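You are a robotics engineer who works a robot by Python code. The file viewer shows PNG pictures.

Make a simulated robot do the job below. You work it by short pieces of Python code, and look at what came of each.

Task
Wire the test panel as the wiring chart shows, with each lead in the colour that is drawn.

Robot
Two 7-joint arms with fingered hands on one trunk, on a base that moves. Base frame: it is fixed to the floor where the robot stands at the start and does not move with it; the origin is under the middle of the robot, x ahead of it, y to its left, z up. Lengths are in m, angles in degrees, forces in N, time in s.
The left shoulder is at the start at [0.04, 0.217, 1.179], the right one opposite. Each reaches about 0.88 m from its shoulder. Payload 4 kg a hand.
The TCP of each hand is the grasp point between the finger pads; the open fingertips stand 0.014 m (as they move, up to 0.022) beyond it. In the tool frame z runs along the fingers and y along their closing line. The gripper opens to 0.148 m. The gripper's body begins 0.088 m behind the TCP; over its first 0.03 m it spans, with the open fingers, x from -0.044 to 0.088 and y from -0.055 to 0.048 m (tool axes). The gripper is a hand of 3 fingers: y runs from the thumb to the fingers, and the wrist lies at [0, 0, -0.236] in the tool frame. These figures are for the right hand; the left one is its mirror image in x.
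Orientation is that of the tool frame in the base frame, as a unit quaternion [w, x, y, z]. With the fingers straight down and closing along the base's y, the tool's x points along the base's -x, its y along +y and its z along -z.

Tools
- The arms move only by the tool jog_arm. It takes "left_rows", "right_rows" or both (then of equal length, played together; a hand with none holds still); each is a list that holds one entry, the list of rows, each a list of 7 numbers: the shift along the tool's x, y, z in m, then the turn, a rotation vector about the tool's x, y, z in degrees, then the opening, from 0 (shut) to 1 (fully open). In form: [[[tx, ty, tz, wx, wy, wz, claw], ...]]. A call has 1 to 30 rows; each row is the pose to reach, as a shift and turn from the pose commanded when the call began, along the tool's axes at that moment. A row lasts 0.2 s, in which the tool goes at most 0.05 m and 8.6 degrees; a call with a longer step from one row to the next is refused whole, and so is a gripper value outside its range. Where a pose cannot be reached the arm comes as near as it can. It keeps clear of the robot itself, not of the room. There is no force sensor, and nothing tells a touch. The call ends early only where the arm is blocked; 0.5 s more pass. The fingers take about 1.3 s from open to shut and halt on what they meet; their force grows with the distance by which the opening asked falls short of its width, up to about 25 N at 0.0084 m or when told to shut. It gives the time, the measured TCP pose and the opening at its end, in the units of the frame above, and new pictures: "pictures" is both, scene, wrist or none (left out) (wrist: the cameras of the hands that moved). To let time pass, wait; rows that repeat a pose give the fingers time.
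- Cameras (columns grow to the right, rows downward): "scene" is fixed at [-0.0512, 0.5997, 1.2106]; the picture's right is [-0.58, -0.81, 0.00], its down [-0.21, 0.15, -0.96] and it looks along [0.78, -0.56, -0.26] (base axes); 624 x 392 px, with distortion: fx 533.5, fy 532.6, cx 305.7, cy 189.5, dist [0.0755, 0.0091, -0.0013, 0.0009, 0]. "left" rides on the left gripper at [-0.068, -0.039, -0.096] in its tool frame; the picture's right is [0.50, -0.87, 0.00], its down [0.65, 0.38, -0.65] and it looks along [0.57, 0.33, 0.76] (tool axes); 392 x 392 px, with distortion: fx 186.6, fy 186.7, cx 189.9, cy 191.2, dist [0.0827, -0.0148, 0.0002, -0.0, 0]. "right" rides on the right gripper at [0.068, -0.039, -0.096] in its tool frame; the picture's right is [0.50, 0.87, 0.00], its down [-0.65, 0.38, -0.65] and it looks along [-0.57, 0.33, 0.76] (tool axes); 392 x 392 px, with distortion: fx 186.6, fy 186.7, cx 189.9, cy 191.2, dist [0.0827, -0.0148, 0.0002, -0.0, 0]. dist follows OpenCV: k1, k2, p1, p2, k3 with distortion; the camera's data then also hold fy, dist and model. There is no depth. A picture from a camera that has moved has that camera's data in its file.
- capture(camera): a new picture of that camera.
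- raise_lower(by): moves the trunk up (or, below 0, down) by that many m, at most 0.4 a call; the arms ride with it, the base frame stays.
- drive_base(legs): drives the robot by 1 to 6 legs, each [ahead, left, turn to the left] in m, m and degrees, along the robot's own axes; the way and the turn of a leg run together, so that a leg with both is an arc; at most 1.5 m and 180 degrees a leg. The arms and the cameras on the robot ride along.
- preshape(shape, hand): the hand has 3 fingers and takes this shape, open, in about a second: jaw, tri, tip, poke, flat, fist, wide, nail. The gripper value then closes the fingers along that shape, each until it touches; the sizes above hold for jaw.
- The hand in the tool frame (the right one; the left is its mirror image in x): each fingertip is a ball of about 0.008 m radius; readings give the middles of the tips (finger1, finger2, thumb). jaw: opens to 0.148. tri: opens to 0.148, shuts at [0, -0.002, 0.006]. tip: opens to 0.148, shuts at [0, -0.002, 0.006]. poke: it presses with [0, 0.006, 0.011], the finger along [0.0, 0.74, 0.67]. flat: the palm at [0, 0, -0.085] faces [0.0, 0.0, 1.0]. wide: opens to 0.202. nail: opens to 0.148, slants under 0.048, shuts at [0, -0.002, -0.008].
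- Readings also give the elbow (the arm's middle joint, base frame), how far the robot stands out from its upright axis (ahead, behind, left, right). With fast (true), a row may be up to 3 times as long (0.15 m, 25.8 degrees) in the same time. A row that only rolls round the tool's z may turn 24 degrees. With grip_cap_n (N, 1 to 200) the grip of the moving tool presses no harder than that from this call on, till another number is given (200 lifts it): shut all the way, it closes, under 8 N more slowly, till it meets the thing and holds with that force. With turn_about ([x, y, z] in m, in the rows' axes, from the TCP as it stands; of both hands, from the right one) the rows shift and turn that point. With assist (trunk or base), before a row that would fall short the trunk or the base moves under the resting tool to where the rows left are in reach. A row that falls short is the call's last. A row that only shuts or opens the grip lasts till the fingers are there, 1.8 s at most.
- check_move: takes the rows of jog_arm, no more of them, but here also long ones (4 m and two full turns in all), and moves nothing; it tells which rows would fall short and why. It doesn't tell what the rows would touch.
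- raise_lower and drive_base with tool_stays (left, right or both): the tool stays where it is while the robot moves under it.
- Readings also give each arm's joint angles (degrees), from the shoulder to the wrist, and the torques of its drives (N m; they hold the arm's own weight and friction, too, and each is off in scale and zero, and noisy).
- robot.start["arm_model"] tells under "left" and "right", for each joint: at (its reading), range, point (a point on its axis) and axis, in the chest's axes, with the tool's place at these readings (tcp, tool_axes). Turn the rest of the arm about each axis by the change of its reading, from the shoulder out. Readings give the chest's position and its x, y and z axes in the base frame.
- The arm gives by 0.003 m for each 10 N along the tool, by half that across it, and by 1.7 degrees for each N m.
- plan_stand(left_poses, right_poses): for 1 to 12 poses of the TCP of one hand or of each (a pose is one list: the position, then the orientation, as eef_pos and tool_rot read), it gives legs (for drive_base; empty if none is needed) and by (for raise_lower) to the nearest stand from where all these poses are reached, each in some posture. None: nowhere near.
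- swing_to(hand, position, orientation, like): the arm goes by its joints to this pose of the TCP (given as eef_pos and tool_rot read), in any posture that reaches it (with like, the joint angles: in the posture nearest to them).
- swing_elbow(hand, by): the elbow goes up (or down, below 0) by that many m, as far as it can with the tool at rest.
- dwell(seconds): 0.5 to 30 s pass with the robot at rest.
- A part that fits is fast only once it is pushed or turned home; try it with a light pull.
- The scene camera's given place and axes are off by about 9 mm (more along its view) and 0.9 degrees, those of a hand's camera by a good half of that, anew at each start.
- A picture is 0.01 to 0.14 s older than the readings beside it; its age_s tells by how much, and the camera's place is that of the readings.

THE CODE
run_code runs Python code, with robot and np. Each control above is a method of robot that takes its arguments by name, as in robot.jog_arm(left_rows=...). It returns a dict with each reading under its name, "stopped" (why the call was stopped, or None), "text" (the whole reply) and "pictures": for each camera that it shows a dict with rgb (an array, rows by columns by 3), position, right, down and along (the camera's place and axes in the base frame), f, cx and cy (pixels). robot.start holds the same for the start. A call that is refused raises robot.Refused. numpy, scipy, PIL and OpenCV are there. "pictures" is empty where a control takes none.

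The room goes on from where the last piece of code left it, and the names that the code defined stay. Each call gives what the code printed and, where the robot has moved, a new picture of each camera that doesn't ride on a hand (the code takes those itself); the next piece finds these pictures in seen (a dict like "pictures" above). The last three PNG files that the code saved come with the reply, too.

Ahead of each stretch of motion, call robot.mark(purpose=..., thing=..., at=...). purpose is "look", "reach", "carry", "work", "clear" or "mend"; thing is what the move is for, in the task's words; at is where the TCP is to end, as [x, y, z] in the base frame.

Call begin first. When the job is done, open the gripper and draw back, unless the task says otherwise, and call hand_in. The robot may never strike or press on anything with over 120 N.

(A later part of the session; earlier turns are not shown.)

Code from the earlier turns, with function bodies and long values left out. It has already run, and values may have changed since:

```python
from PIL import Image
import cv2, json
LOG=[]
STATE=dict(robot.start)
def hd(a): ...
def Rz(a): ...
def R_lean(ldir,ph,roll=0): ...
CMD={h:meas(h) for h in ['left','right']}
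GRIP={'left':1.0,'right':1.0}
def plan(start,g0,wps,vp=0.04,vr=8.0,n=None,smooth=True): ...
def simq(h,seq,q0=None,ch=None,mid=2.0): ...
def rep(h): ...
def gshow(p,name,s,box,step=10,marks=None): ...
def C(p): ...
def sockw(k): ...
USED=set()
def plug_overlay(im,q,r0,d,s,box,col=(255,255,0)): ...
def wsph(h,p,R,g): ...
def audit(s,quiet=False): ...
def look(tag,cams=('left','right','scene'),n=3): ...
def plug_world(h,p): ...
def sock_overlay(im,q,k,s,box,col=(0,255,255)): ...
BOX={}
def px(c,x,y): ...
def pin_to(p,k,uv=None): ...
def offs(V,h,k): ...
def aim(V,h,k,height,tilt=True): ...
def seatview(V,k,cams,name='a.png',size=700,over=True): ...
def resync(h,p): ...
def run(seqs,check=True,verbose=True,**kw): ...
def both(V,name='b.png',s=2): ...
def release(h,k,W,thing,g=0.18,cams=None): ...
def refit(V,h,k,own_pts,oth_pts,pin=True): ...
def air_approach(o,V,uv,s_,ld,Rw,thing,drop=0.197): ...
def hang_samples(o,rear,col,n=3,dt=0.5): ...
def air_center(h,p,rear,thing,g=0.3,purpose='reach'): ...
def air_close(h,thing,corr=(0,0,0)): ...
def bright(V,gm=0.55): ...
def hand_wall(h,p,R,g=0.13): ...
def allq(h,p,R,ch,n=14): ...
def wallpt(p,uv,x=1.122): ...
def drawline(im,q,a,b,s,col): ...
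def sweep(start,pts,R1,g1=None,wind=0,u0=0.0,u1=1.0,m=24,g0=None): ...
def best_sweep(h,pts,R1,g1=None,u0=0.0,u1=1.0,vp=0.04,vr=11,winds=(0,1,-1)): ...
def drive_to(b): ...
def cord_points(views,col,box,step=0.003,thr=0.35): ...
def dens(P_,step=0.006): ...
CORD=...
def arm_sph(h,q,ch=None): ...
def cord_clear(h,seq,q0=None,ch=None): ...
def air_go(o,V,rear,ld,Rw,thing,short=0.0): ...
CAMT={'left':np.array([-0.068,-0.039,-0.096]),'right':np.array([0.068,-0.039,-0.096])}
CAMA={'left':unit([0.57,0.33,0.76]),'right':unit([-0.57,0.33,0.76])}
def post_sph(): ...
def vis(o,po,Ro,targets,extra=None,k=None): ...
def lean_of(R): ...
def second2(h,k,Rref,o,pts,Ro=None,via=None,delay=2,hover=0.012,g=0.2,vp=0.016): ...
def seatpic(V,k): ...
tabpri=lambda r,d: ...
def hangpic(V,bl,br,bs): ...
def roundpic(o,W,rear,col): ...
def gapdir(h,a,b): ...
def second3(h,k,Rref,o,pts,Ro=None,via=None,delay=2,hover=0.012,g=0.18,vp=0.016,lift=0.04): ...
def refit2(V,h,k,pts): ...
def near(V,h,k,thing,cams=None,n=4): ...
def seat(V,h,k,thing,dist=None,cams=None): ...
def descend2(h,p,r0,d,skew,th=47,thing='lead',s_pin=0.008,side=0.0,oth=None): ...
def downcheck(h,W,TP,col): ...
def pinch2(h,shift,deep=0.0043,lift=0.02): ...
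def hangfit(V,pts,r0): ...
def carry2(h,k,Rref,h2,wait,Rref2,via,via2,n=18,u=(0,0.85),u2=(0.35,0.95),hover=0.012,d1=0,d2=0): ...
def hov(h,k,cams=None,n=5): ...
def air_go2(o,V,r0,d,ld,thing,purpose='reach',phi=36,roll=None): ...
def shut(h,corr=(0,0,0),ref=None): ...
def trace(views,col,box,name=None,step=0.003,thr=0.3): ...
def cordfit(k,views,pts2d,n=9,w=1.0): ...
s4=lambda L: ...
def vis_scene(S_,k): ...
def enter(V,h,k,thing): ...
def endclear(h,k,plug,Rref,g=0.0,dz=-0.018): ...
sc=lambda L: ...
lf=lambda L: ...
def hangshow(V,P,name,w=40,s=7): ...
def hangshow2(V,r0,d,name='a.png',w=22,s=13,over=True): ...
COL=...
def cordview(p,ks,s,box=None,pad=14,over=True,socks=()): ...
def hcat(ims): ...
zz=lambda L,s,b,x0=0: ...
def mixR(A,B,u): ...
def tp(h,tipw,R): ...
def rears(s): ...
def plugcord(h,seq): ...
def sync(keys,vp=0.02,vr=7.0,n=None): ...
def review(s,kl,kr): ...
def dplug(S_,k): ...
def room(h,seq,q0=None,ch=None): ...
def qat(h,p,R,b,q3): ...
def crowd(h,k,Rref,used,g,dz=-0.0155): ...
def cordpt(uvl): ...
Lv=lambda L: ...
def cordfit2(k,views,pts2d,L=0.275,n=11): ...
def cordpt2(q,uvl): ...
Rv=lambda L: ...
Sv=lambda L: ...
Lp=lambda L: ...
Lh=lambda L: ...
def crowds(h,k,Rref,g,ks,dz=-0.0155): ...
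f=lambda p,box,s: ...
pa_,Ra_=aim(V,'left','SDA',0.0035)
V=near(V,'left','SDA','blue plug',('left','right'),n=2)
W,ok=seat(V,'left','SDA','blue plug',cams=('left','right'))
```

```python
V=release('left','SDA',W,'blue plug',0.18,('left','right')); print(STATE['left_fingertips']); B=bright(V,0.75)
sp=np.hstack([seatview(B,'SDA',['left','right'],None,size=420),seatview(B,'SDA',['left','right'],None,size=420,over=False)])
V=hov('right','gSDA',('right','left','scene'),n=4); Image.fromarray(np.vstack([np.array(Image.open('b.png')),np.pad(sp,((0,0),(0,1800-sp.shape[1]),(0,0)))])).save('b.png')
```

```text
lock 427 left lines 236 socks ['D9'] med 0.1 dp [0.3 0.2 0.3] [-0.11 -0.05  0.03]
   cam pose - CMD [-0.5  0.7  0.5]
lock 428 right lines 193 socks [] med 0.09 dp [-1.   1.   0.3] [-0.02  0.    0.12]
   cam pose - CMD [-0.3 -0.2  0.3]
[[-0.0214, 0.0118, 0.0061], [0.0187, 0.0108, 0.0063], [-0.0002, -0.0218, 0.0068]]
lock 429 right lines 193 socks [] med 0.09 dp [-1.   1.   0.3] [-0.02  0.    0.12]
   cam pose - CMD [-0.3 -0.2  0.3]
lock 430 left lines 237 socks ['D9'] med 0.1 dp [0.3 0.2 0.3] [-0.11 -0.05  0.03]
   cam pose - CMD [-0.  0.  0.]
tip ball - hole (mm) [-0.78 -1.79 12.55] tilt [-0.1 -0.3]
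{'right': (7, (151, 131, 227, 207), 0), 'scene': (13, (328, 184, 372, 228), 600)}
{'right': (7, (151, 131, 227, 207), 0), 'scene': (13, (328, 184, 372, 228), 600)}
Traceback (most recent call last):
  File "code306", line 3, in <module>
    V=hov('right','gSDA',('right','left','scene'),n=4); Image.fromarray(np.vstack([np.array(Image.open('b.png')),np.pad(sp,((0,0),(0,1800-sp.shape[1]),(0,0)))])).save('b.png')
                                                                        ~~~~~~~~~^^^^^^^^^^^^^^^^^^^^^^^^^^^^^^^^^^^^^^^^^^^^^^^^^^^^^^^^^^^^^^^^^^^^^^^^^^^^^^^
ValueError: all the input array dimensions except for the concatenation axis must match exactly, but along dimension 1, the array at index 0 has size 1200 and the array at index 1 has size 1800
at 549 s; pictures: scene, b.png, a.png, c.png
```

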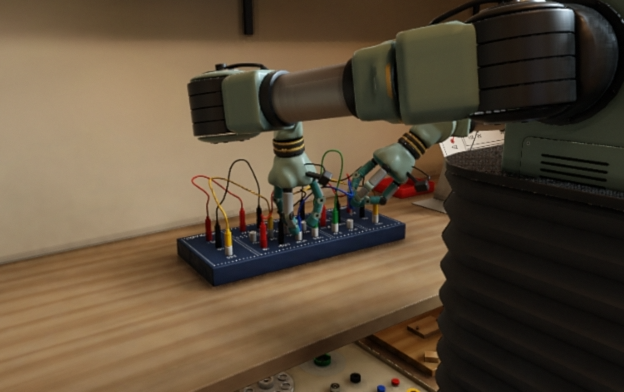

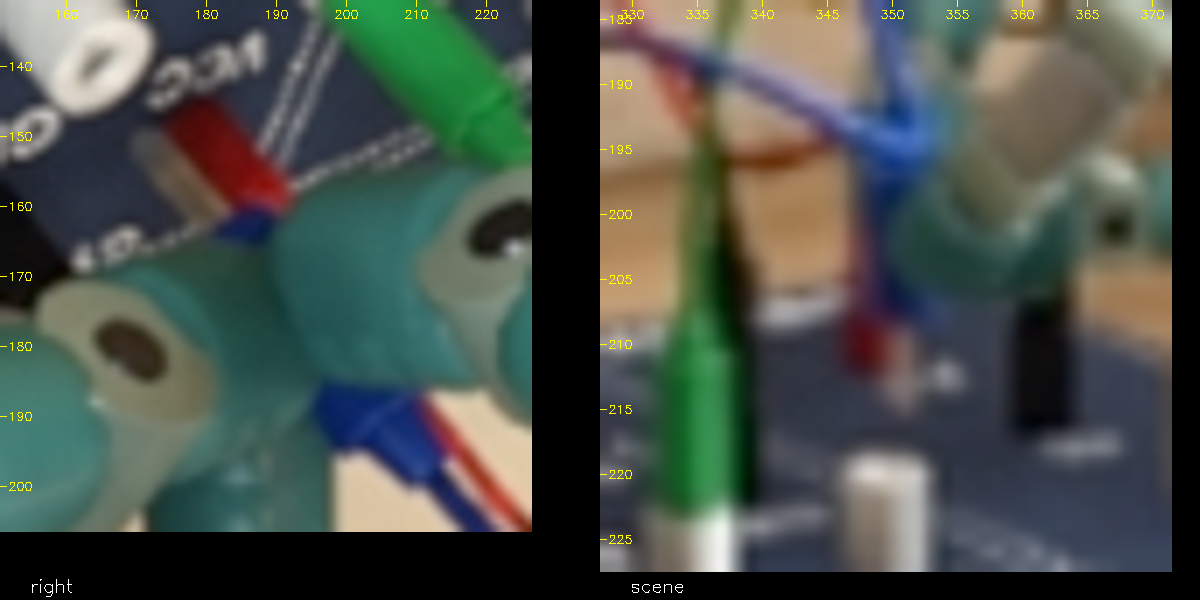

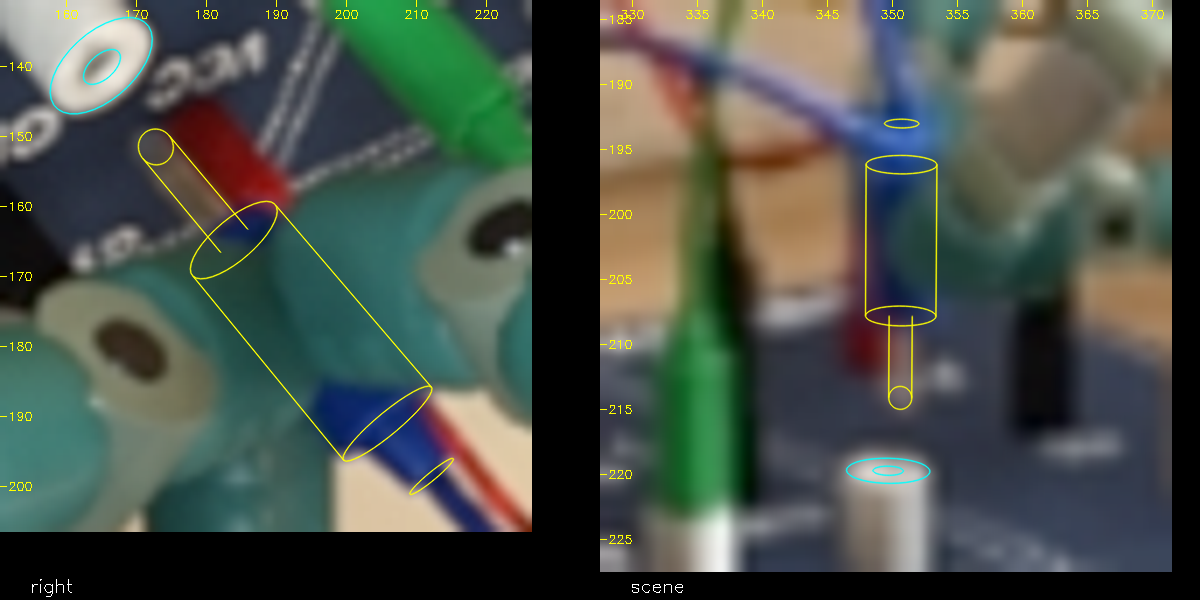

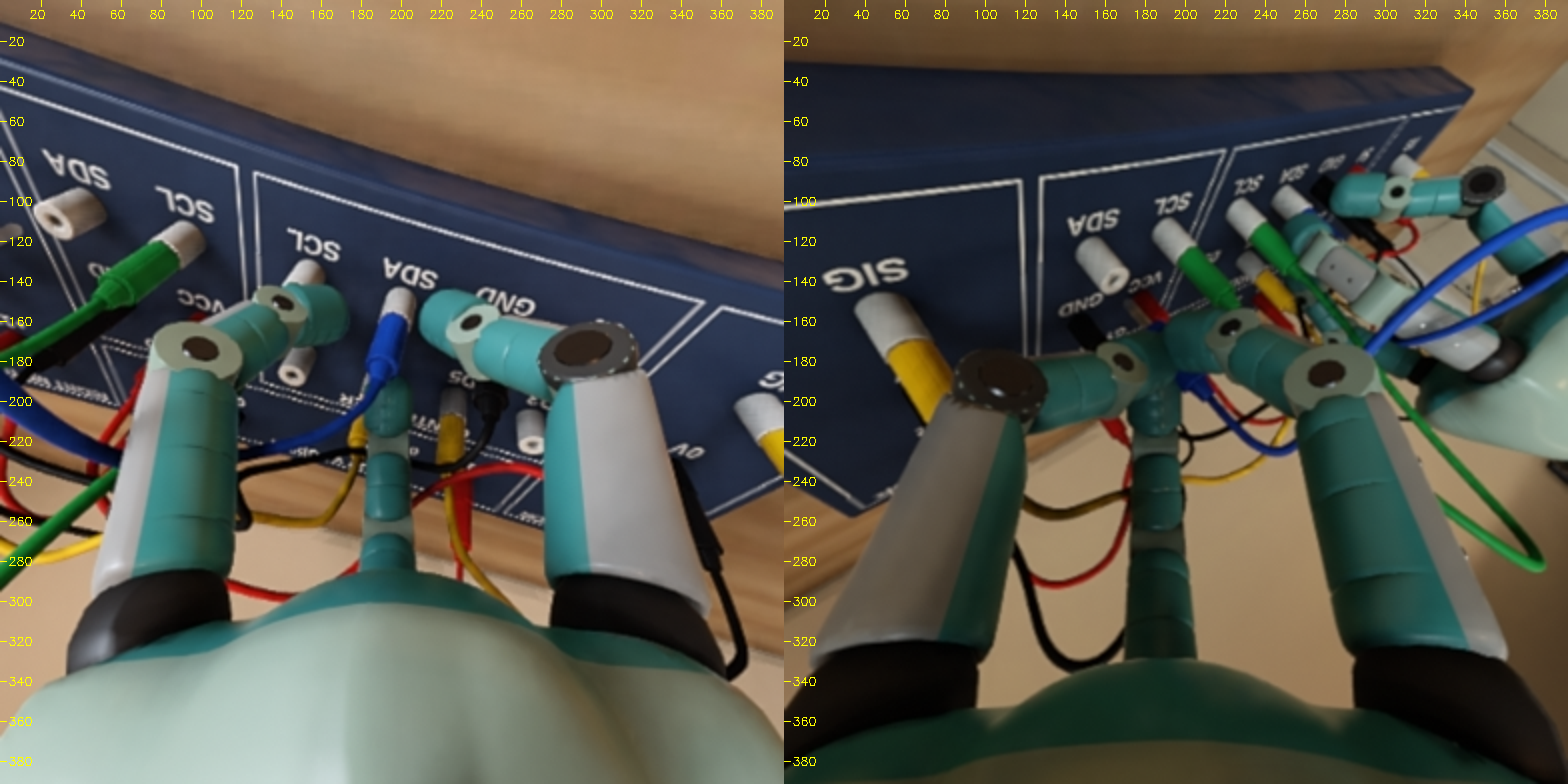

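```python
Image.fromarray(sp).save('seat.png'); byid={p['id']:p for p in LOG}
r0,d=plug_world('right',V['right']); ims=[]
for p,box in ((V['left'],(0,90,50,140)),(byid[409],(20,70,80,130))):
    s_=600//(box[2]-box[0]); im=gshow(bright({'a':p},0.75)['a'],None,s_,box,step=5); ims.append(im.copy()); plug_overlay(im,C(p),r0,d,s_,box); sock_overlay(im,C(p),'gSDA',s_,box); ims.append(im)
Image.fromarray(np.vstack([hcat(ims[:2]),hcat(ims[2:])])).save('b.png')
```

```text
at 549 s; pictures: seat.png, b.png
```

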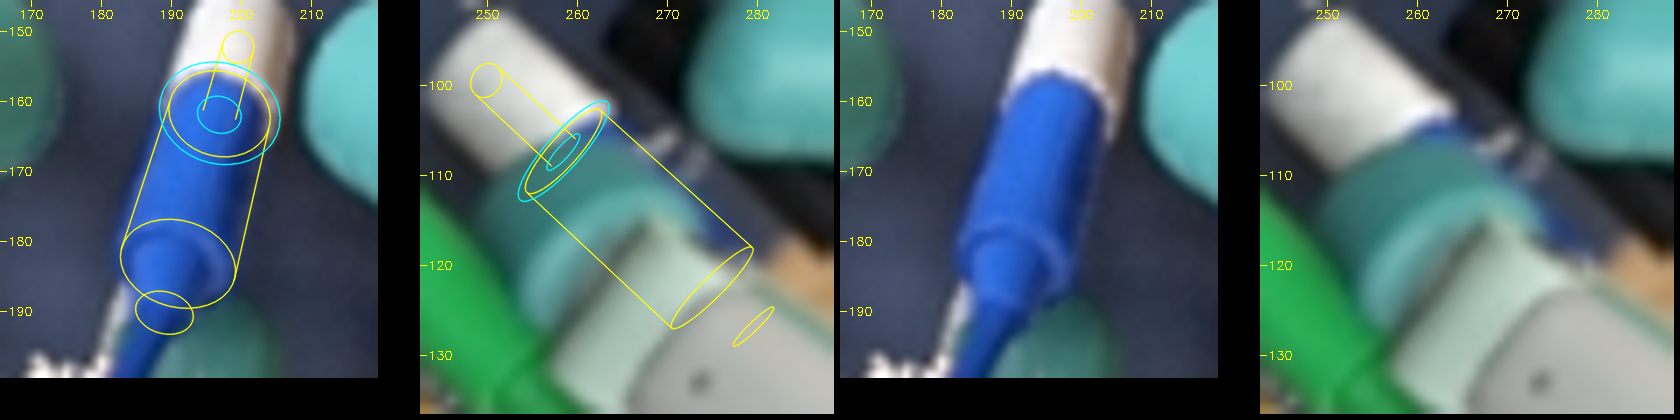

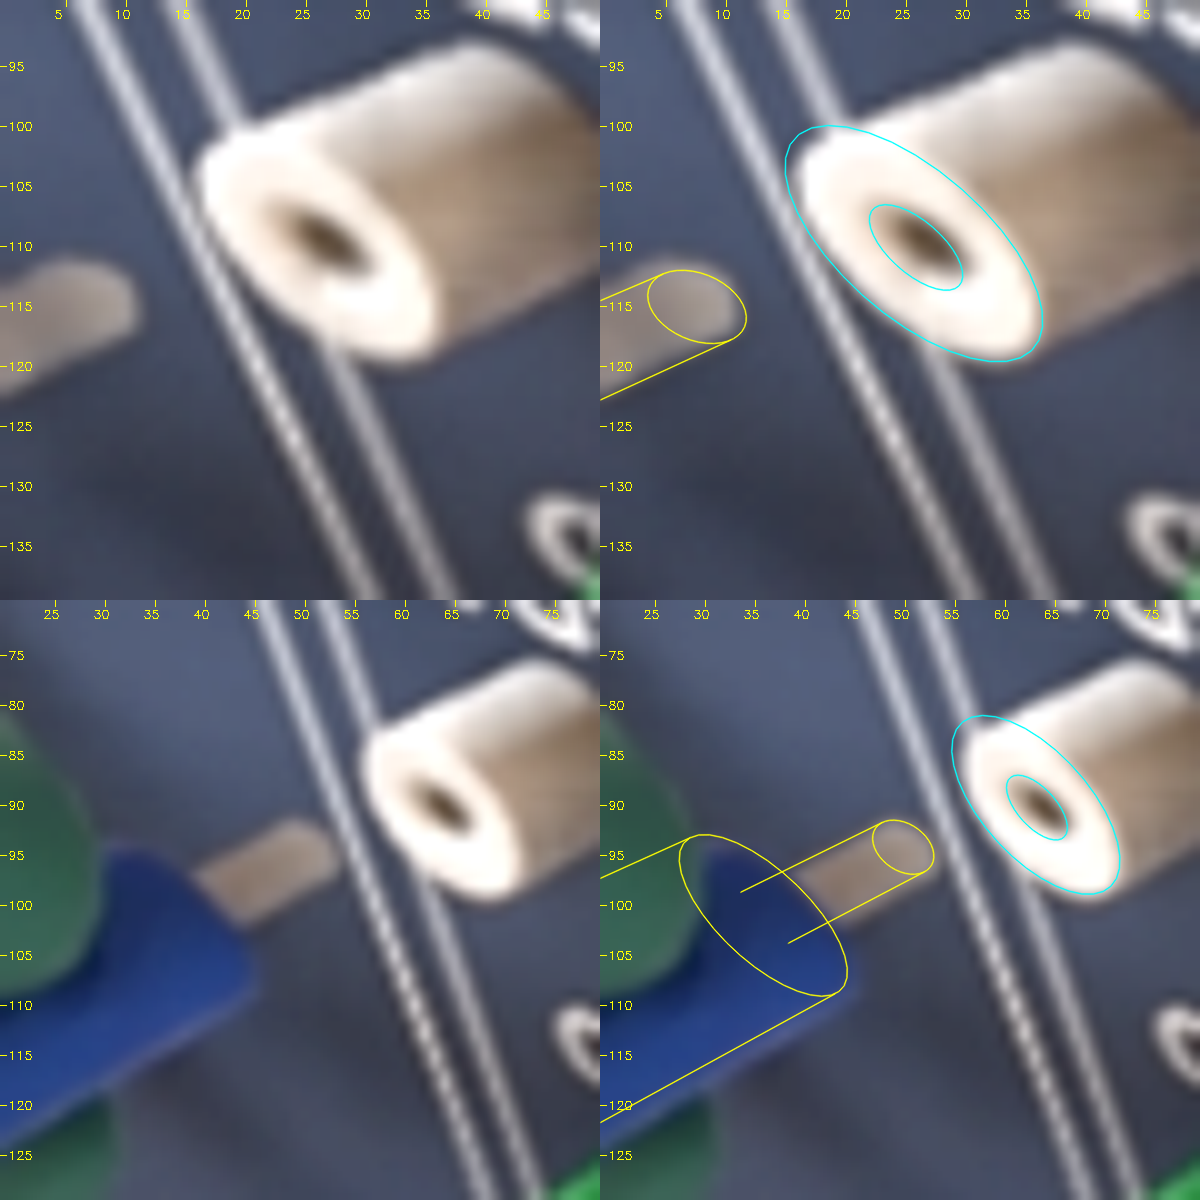

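```python
resync('right',V['right']); BOX['left']=(12,(0,90,50,140),0)
pin_to(V['right'],'gSDA',np.array(px('right',99,64))); pin_to(V['left'],'gSDA',np.array([26.3,109.6]))
refit2(V,'right','gSDA',{'right':{'tip':(149,148),'rear':(381,420),'relief':(433,474)},'left':{'tip':(89,299)},'scene':{'axis':(903,370)}})
pa_,Ra_=aim(V,'right','gSDA',0.0035); robot.mark(purpose='carry',thing='blue plug',at=list(pa_))
run({'right':plan(CMD['right'],0,[(pa_+[0,0,0.003],Ra_,None),(pa_,None,None)],vp=0.004,vr=4)},verbose=False)
V=look('near',('right','left'),n=3); offs(V,'right','gSDA'); r0,d=plug_world('right',V['right']); ims=[]
for p,box in ((V['right'],(152,135,222,205)),(V['left'],(0,90,50,140))):
    s_=500//(box[2]-box[0]); im=gshow(bright({'a':p},0.75)['a'],None,s_,box,step=5); ims.append(im.copy()); plug_overlay(im,C(p),r0,d,s_,box); sock_overlay(im,C(p),'gSDA',s_,box); ims.append(im)
Image.fromarray(hcat(ims)).save('a.png')
```

```text
right socket residual [0. 0.]
left socket residual [-0.  0.]
rear [ 0.1 13.3  1.5] d [ 0.03  -0.736  0.676] phi 47.4 tipball [  1.3 -16.3  28.7] sd 0.22 res [-0.2 -0.1  1.   0.4 -0.7 -0.1  0.   0.  -0.2 -0.2 -0.1 -0.2 -0.1 -0.1  0.1 -0.2 -0.1]
tip ball - hole (mm) [-0.67 -2.46 12.71] tilt [ 0.4 -1. ]
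lock 432 right lines 176 socks [] med 0.08 dp [-0.1  0.3 -0.8] [ 0.04  0.03 -0.03]
   cam pose - CMD [0.1 0.7 0.2]
lock 433 left lines 232 socks ['D9'] med 0.1 dp [0.3 0.3 0.3] [-0.12 -0.05  0.03]
   cam pose - CMD [ 0.1  0.1 -0.1]
tip ball - hole (mm) [-0.14  0.6   3.4 ] tilt [-0.2 -0. ]
at 551 s; pictures: scene, a.png
```

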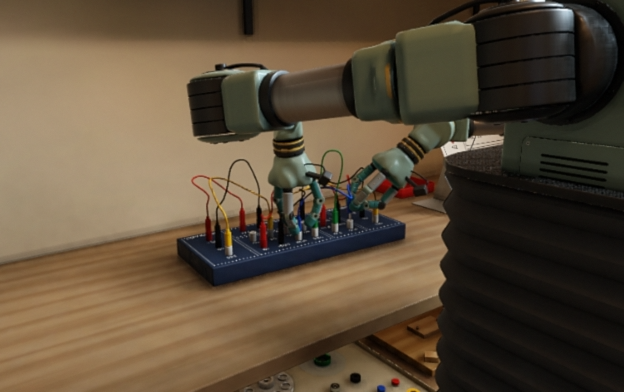

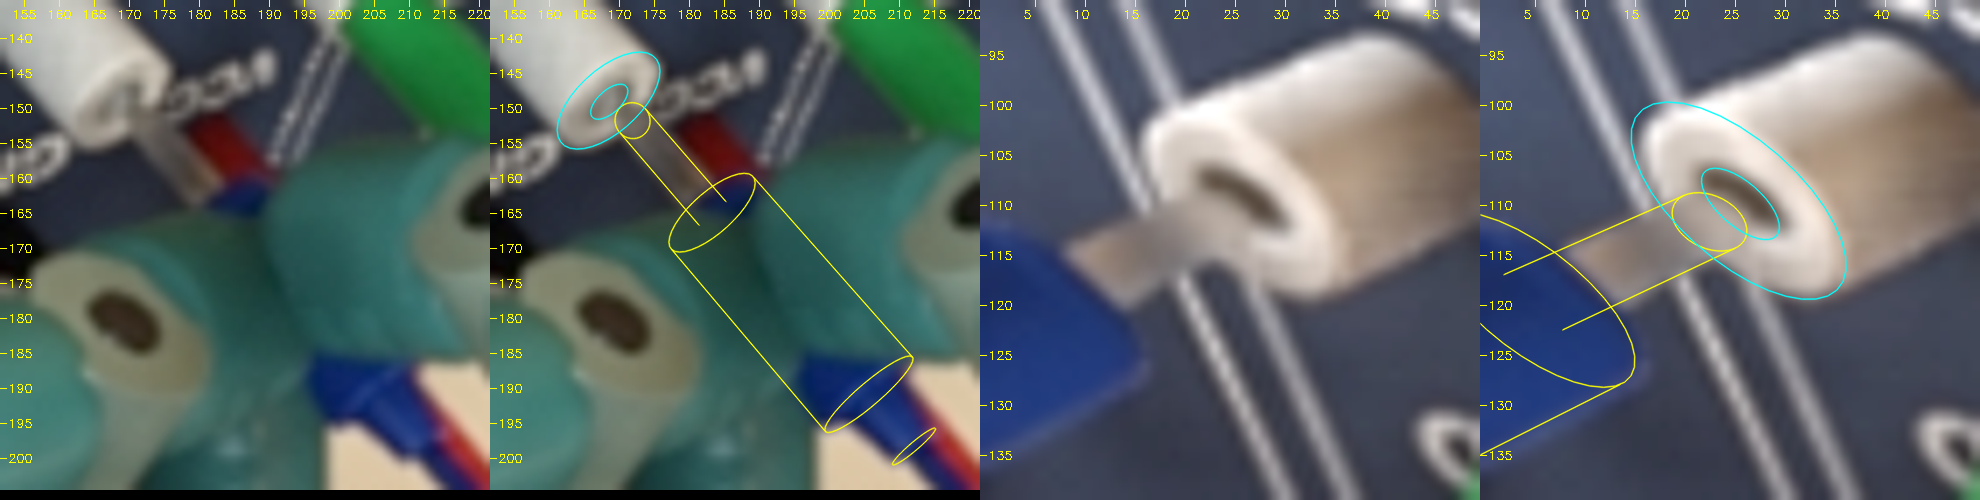

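```python
W,ok=seat(V,'right','gSDA','blue plug',dist=0.023,cams=('right','left')); print(ok)
gshow(bright(W,0.75)['left'],'b.png',10,(0,85,60,145),step=5)
```

```text
tip ball - hole (mm) [-0.14  0.6   3.4 ] tilt [-0.2 -0. ]
lock 434 right lines 170 socks [] med 0.1 dp [-0.7  0.6 -0.3] [0.05 0.04 0.07]
   cam pose - CMD [0.1 0.4 1.2]
tip ball - hole (mm) [ 0.15 -0.3  -2.96] tilt [0.  0.1]
   tips [[0.01, 0.0023, 0.0042], [-0.0085, 0.0019, 0.004], [0.0001, -0.0031, 0.0012]] tq [18.12, 2.35, 5.56, 2.47, 0.17, 0.06, 0.15]
lock 435 right lines 166 socks [] med 0.08 dp [0.5 0.3 0.4] [0.01 0.01 0.06]
   cam pose - CMD [ 0.4 -0.1 11.1]
lock 436 left lines 227 socks ['D9'] med 0.1 dp [-0.6 -0.6  0.2] [-0.02  0.   -0.  ]
   cam pose - CMD [-1.  -0.4  0.4]
tip ball - hole (mm) [  0.78  -0.37 -15.9 ] tilt [0.6 0.7]
   tips [[0.0101, 0.0037, 0.004], [-0.0094, 0.0037, 0.0036], [-0.0009, -0.0016, -0.0002]] tq [8.35, 2.76, -1.4, -2.09, -1.03, 2.14, 0.09]
{'right': (9, (160, 143, 224, 207), 0), 'scene': (13, (328, 184, 372, 228), 600), 'left': (7, (-25, 79, 51, 155), 600)}
give [ 0.4 -0.1 11.1]
True
at 555 s; pictures: scene, a.png, b.png
```

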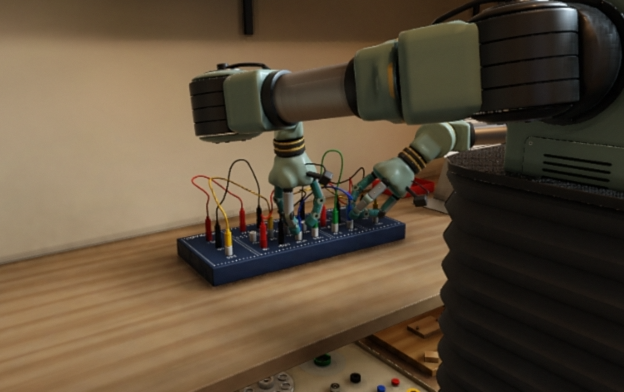

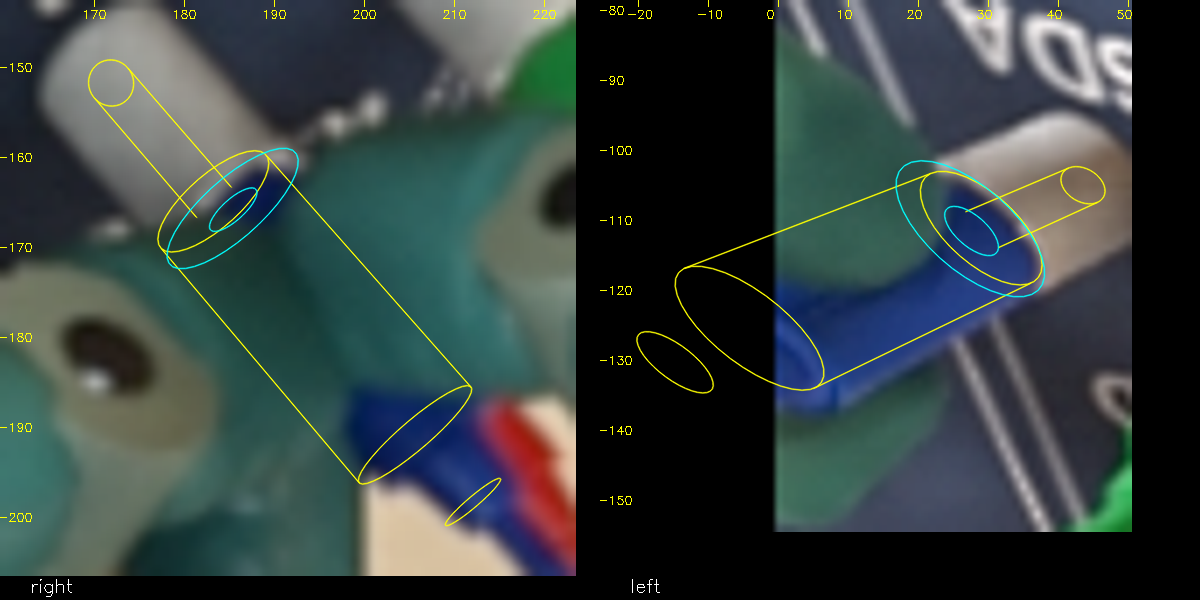

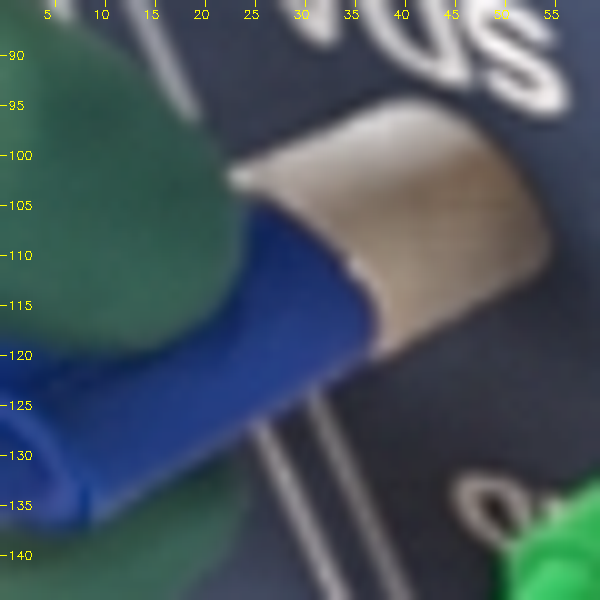

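```python
V=release('right','gSDA',W,'blue plug',0.2,('right','left','scene')); print(STATE['right_fingertips'],STATE['left_fingertips'])
V=look('rel',('left','right','scene'),n=5); B=bright(V,0.75); both(B,'c.png'); gshow(B['scene'],'a.png',10,(255,135,405,255),step=10)
```

```text
lock 437 right lines 163 socks [] med 0.1 dp [-0.1  0.1 -0.2] [ 0.06 -0.03 -0.06]
   cam pose - CMD [0.1 0.  0. ]
lock 438 left lines 227 socks ['D9'] med 0.09 dp [ 0.7  0.1 -0.5] [-0.12 -0.16 -0.01]
   cam pose - CMD [-0. -0.  0.]
[[0.0198, 0.0125, 0.0059], [-0.0226, 0.0146, 0.0071], [-0.0003, -0.0217, 0.0059]] [[-0.0188, 0.0102, 0.0073], [0.0185, 0.0104, 0.0056], [-0.0002, -0.0218, 0.0068]]
lock 440 left lines 227 socks ['D9'] med 0.09 dp [ 0.7  0.1 -0.5] [-0.12 -0.16 -0.01]
   cam pose - CMD [-0. -0.  0.]
lock 441 right lines 165 socks [] med 0.1 dp [-0.1  0.1 -0.2] [ 0.06 -0.03 -0.06]
   cam pose - CMD [0. 0. 0.]
at 557 s; pictures: scene, seat.png, c.png, a.png
```

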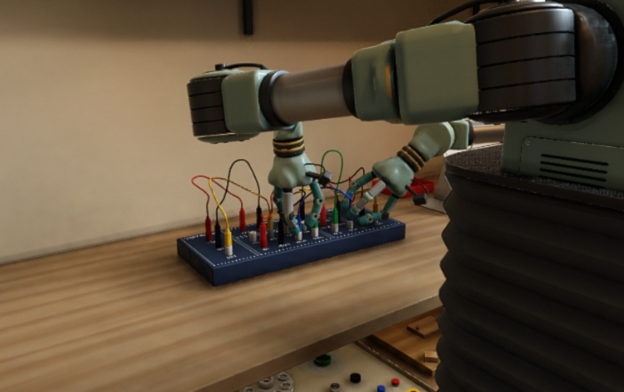

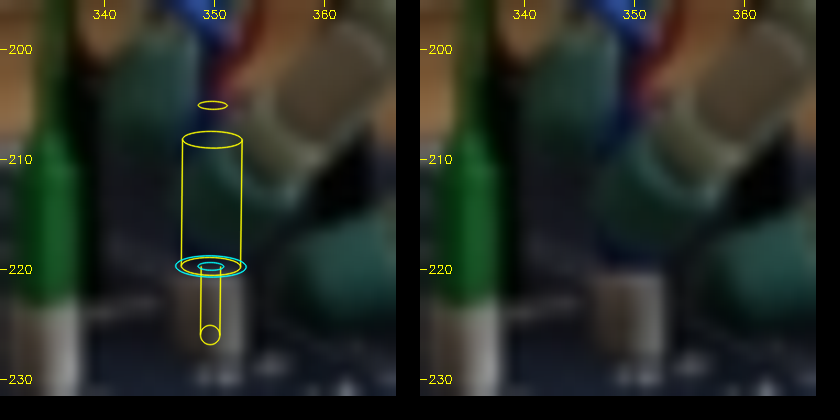

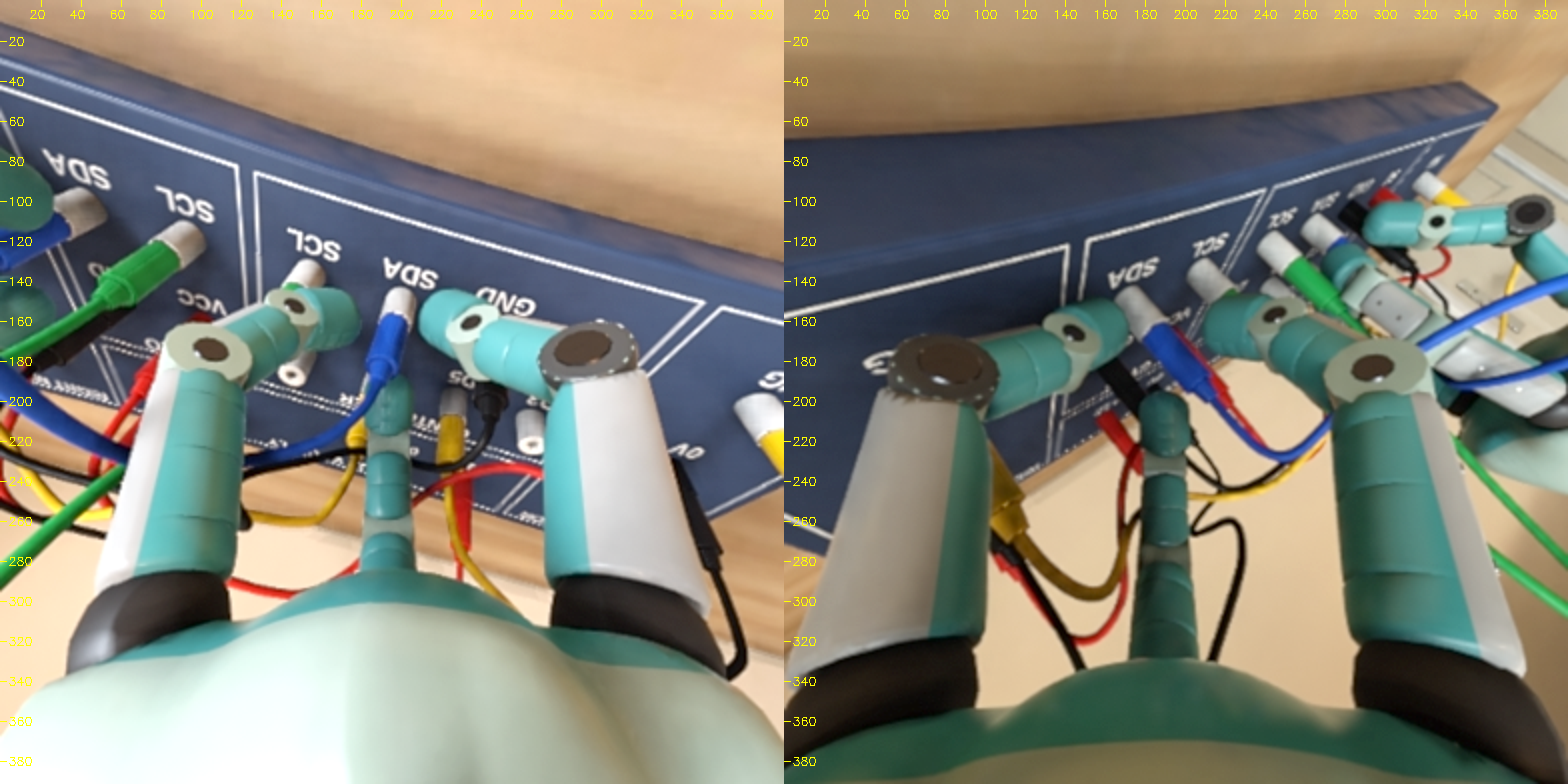

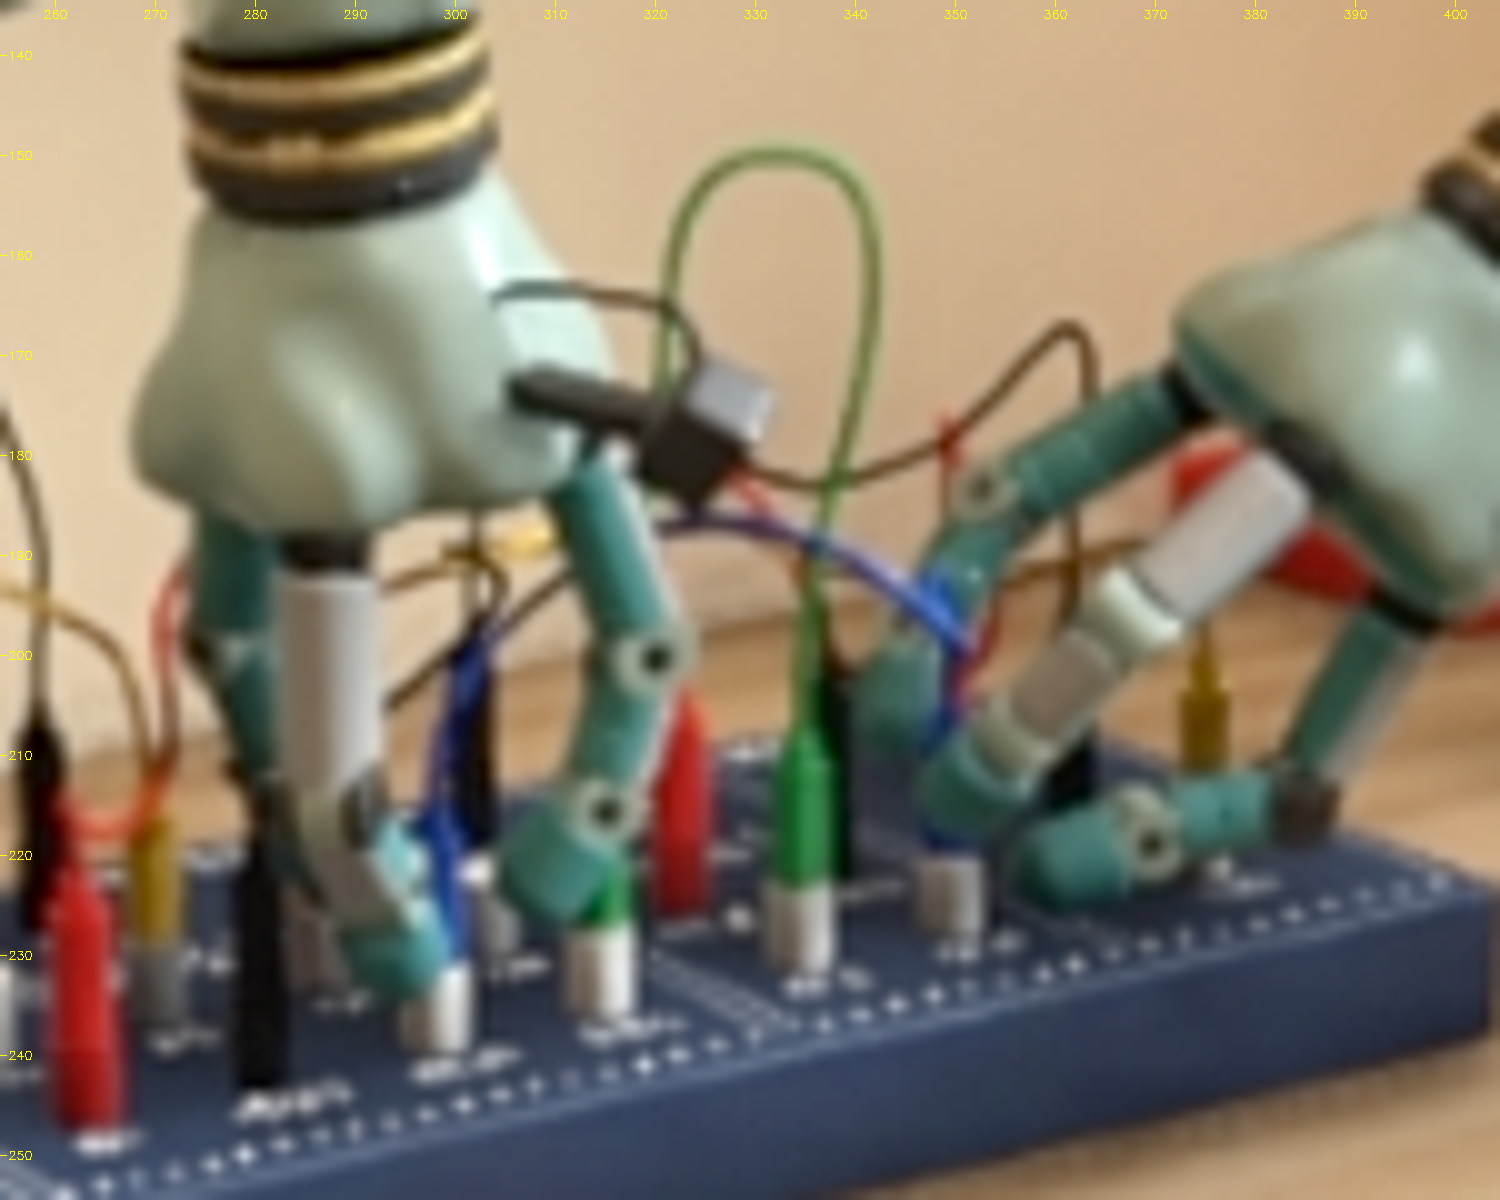

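```python
a,b=sockw('SDA')+[0,0,0.034],sockw('gSDA')+[0,0,0.034]
CORD['blu']=dens([a,a+[0,-0.01,0.035],[0.77,-0.03,0.95],[0.73,-0.06,0.96],[0.72,-0.095,0.945],[0.75,-0.11,0.925],b+[-0.003,0.003,0.025],b])
v3=[C(V['scene']),C(V['left']),C(V['right'])]
cordfit2('blu',v3,[zz([(440,790),(455,710),(490,640),(560,580),(670,528),(740,525),(830,560),(910,605),(965,655)],10,(255,135)),zz([(370,400),(345,435),(300,450),(250,463),(125,455),(60,425),(5,378)],2,(0,0)),zz([(1222,415),(1255,450),(1290,455),(1328,418),(1425,345),(1490,305),(1565,285),(1565,352),(1500,378),(1445,385)],2,(0,0),784)],n=13)
COL['blu']=(255,255,0)
ims=[cordview(V['scene'],['blu'],6,(275,150,385,250))[0],cordview(V['left'],['blu'],3,(0,100,220,300))[0],cordview(V['right'],['blu'],3,(172,100,392,300))[0]]; Image.fromarray(hcat(ims)).save('a.png')
# top view of hands and cords
im=np.full((900,1000,3),255,np.uint8); f=lambda P_:(int(500-(P_[1]+0.06)*2500),int(450-(P_[0]-0.78)*2500))
for h in ('left','right'):
    for S in wsph(h,*CMD[h],GRIP[h]): cv2.circle(im,f(S),int(S[3]*2500),(0,150,150),1); cv2.putText(im,'%d'%((S[2]-0.8)*1000),f(S),0,0.35,(0,100,100),1)
for k,c in (('blu',(0,0,255)),('grn',(0,170,0)),('blkM',(0,0,0)),('yelR',(200,170,0))):
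    for i,P_ in enumerate(CORD[k]):
        cv2.circle(im,f(P_),3,c,-1)
        if i%4==0: cv2.putText(im,'%d'%((P_[2]-0.8)*1000),f(P_),0,0.4,c,1)
for k in USED: cv2.circle(im,f(sockw(k)),15,(255,0,0),1)
Image.fromarray(im).save('b.png')
```

```text
blu [[0.795, 0.008, 0.891], [0.801, -0.0, 0.919], [0.79, -0.008, 0.931], [0.773, -0.001, 0.937], [0.77, -0.035, 0.95], [0.742, -0.05, 0.946], [0.721, -0.052, 0.94], [0.72, -0.064, 0.927], [0.74, -0.073, 0.931], [0.757, -0.09, 0.931], [0.769, -0.106, 0.919], [0.784, -0.127, 0.92], [0.787, -0.123, 0.894]] 137.5
at 557 s; pictures: a.png, b.png
```

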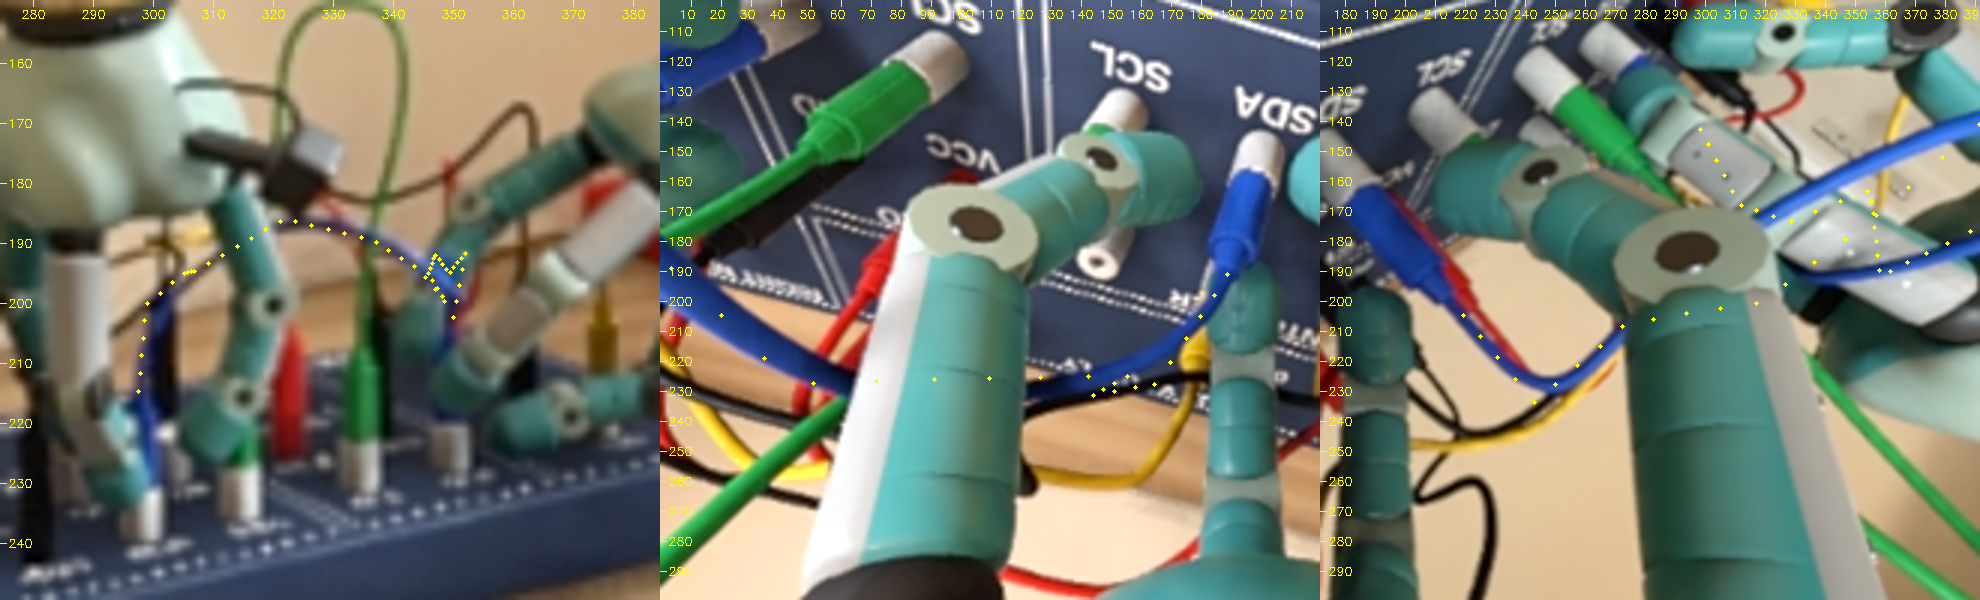

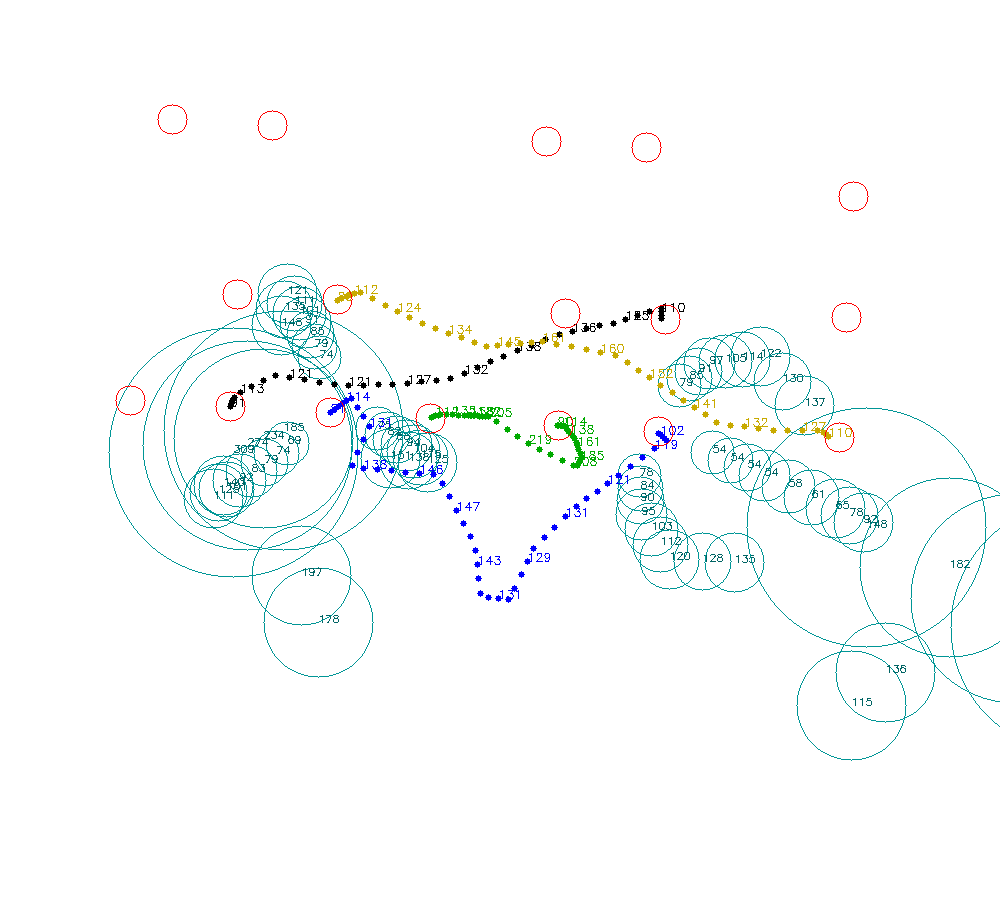

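```python
CORD['blu']=dens([a,a+[0.004,-0.008,0.028],[0.792,-0.025,0.94],[0.775,-0.04,0.948],[0.742,-0.05,0.946],[0.715,-0.058,0.935],[0.74,-0.075,0.93],[0.769,-0.106,0.922],b+[-0.003,-0.002,0.022],b])
def seen_n(h,p,R,g):
    c=p+R@CAMT[h]; S_=wsph(h,p,R,g)[:-2]; n=[]
    for k in sorted(USED):
        T=sockw(k); d_=T-c; L_=np.linalg.norm(d_); d_=d_/L_; u=np.clip((S_[:,:3]-c)@d_,0.01,L_)
        if (np.linalg.norm(c+u[:,None]*d_-S_[:,:3],axis=1)-S_[:,3]).min()>0.003 and d_@(R@CAMA[h])>np.cos(np.radians(46)): n.append(k)
    return n
for h,ld,ys in (('left',110,(0.10,0.17)),('right',250,(-0.2,-0.27))):
    for y in ys:
        for x,z in ((0.62,1.0),(0.62,1.06),(0.58,1.03)):
            print(h,(x,y,z),[len(seen_n(h,np.array([x,y,z]),R_lean(ld,ph),1.0)) for ph in (25,35,45)])
```

```text
left (0.62, 0.1, 1.0) [20, 20, 19]
left (0.62, 0.1, 1.06) [20, 20, 20]
left (0.58, 0.1, 1.03) [20, 20, 19]
left (0.62, 0.17, 1.0) [20, 20, 20]
left (0.62, 0.17, 1.06) [20, 20, 20]
left (0.58, 0.17, 1.03) [20, 20, 20]
right (0.62, -0.2, 1.0) [20, 20, 20]
right (0.62, -0.2, 1.06) [20, 20, 20]
right (0.58, -0.2, 1.03) [20, 20, 20]
right (0.62, -0.27, 1.0) [20, 20, 20]
right (0.62, -0.27, 1.06) [20, 20, 20]
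right (0.58, -0.27, 1.03) [20, 20, 20]
at 557 s; pictures: none, as the robot has not moved
```

```python
pl,Rl=CMD['left']; pr0,Rr=CMD['right']; FL=np.array([0.62,0.15,1.02]); FR=np.array([0.62,-0.24,1.0])
wl=[(pl+[0,0,0.03],Rl,0.18),(pl+0.01*hd(145)+[0,0,0.068],Rl,0.18),(pl+0.05*hd(148)+[0,0,0.115],mixR(Rl,R_lean(112,30),0.3),0.2),([0.69,0.09,1.015],mixR(Rl,R_lean(112,30),0.7),0.45),(FL,R_lean(112,30),1.0)]
wr=[(pr0+0.012*hd(232)+[0,0,0.017],Rr,0.2),(pr0+0.05*hd(215)+[0,0,0.036],Rr,0.2),(pr0+0.11*hd(212)+[0,0,0.075],Rr,0.4),(FR,R_lean(248,40),1.0)]
s={'left':plan(CMD['left'],GRIP['left'],wl,vp=0.017),'right':plan(CMD['right'],GRIP['right'],wr,vp=0.015)}; audit(s)
for h in s:
    cord_clear(h,s[h]); print([min((dplug(wsph(h,*x),k)[0],k) for k in USED) for x in s[h][:8]])
    for k in ('blu','grn','yelR'): print('  ',k,[round(float((np.linalg.norm(wsph(h,*x)[:,None,:3]-CORD[k][None],axis=2)-wsph(h,*x)[:,3:4]).min()),3) for x in s[h][:10]])
```

```text
rows 20 hand-hand 0.075 at 0 tcp sep max 0.391
  left env (0.0004, 'SCL', 0) ik 0.0 [  76.   72.  -67.  128. -105.   84.  142.]
  right env (0.0043, 'gSDA', 0) ik 0.0 [  49.   57.  -40.  134. -121.   88.  153.]
left cords {'redL': (0.074, 0, 6), 'blkL': (0.053, 1, 6), 'redR': (0.099, 0, 15), 'blkR': (0.106, 1, 15), 'yelL': (0.015, 0, 6), 'yelR': (0.007, 0, 3), 'redM': (0.003, 0, 6), 'blkM': (0.0, 3, 0), 'grn': (0.005, 0, 12), 'blu': (-0.003, 1, 15)}
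[(3.2, 'SCL'), (9.3, 'SDA'), (18.4, 'SDA'), (32.3, 'SDA'), (45.7, 'SDA'), (59.1, 'SDA'), (72.4, 'GND'), (84.7, 'GND')]
   blu [0.0, -0.003, -0.0, 0.005, 0.017, 0.031, 0.046, 0.06, 0.074, 0.086]
   grn [0.005, 0.007, 0.013, 0.021, 0.03, 0.042, 0.054, 0.068, 0.082, 0.097]
   yelR [0.007, 0.013, 0.02, 0.03, 0.042, 0.057, 0.072, 0.088, 0.102, 0.116]
right cords {'redL': (0.223, 0, 9), 'blkL': (0.188, 0, 9), 'redR': (-0.001, 0, 15), 'blkR': (0.019, 1, 15), 'yelL': (0.172, 0, 0), 'yelR': (-0.005, 3, 12), 'redM': (0.05, 0, 9), 'blkM': (0.019, 0, 11), 'grn': (0.034, 0, 0), 'blu': (0.011, 1, 9)}
[(4.7, 'gSDA'), (7.9, 'gSDA'), (14.3, 'gSDA'), (24.2, 'gSDA'), (34.6, 'Rsig'), (40.0, 'Rsig'), (47.3, 'Rsig'), (56.3, 'Rsig')]
   blu [0.013, 0.011, 0.014, 0.02, 0.03, 0.04, 0.052, 0.063, 0.075, 0.088]
   grn [0.034, 0.041, 0.051, 0.061, 0.068, 0.075, 0.081, 0.088, 0.095, 0.102]
   yelR [0.005, 0.008, -0.001, -0.005, 0.003, 0.014, 0.026, 0.037, 0.048, 0.059]
at 557 s; pictures: none, as the robot has not moved
```

```python
robot.mark(purpose='clear',thing='blue lead',at=list(FL))
s1={'left':plan(CMD['left'],GRIP['left'],wl[:2]+[(pl+0.028*hd(147)+[0,0,0.09],mixR(Rl,R_lean(112,30),0.13),0.2)],vp=0.017),'right':plan(CMD['right'],GRIP['right'],wr[:2]+[(pr0+0.08*hd(213)+[0,0,0.055],Rr,0.25)],vp=0.016)}
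run(s1); V=look('out',('left','right','scene'),n=3); B=bright(V,0.75); both(B,'c.png'); gshow(B['scene'],'a.png',9,(245,110,425,255),step=10)
```

```text
left t 558.9 pos [0.7736 0.023  0.9684] err mm [ 1.5 -1.6  1.2] deg [0.2 0.3 0.2] gap 0.0281 
   q [88.7, 32.1, -87.1, 92.1, -118.8, 95.8, 158.6] tips [[-0.0185, 0.0112, 0.0055], [0.0193, 0.0104, 0.0061], [-0.0002, -0.0218, 0.0068]]
right t 558.9 pos [ 0.7163 -0.1774  0.9287] err mm [-0.2 -0.3 -0.1] deg [ 0.  -0.1 -0. ] gap 0.0359 
   q [64.7, 50.6, -76.6, 117.0, -120.7, 51.3, 164.3] tips [[0.0231, 0.0136, 0.0063], [-0.0231, 0.0131, 0.0058], [0.0002, -0.0263, 0.0062]]
lock 443 left lines 271 socks [] med 0.11 dp [0.2 1.2 0.4] [ 0.03 -0.08 -0.01]
   cam pose - CMD [ 0.4 -0.5  0.6]
lock 444 right lines 124 socks [] med 0.16 dp [-0.8 -0.5 -0.1] [ 0.01  0.03 -0.02]
   cam pose - CMD [ 0.2  0.4 -0. ]
at 559 s; pictures: scene, c.png, a.png
```

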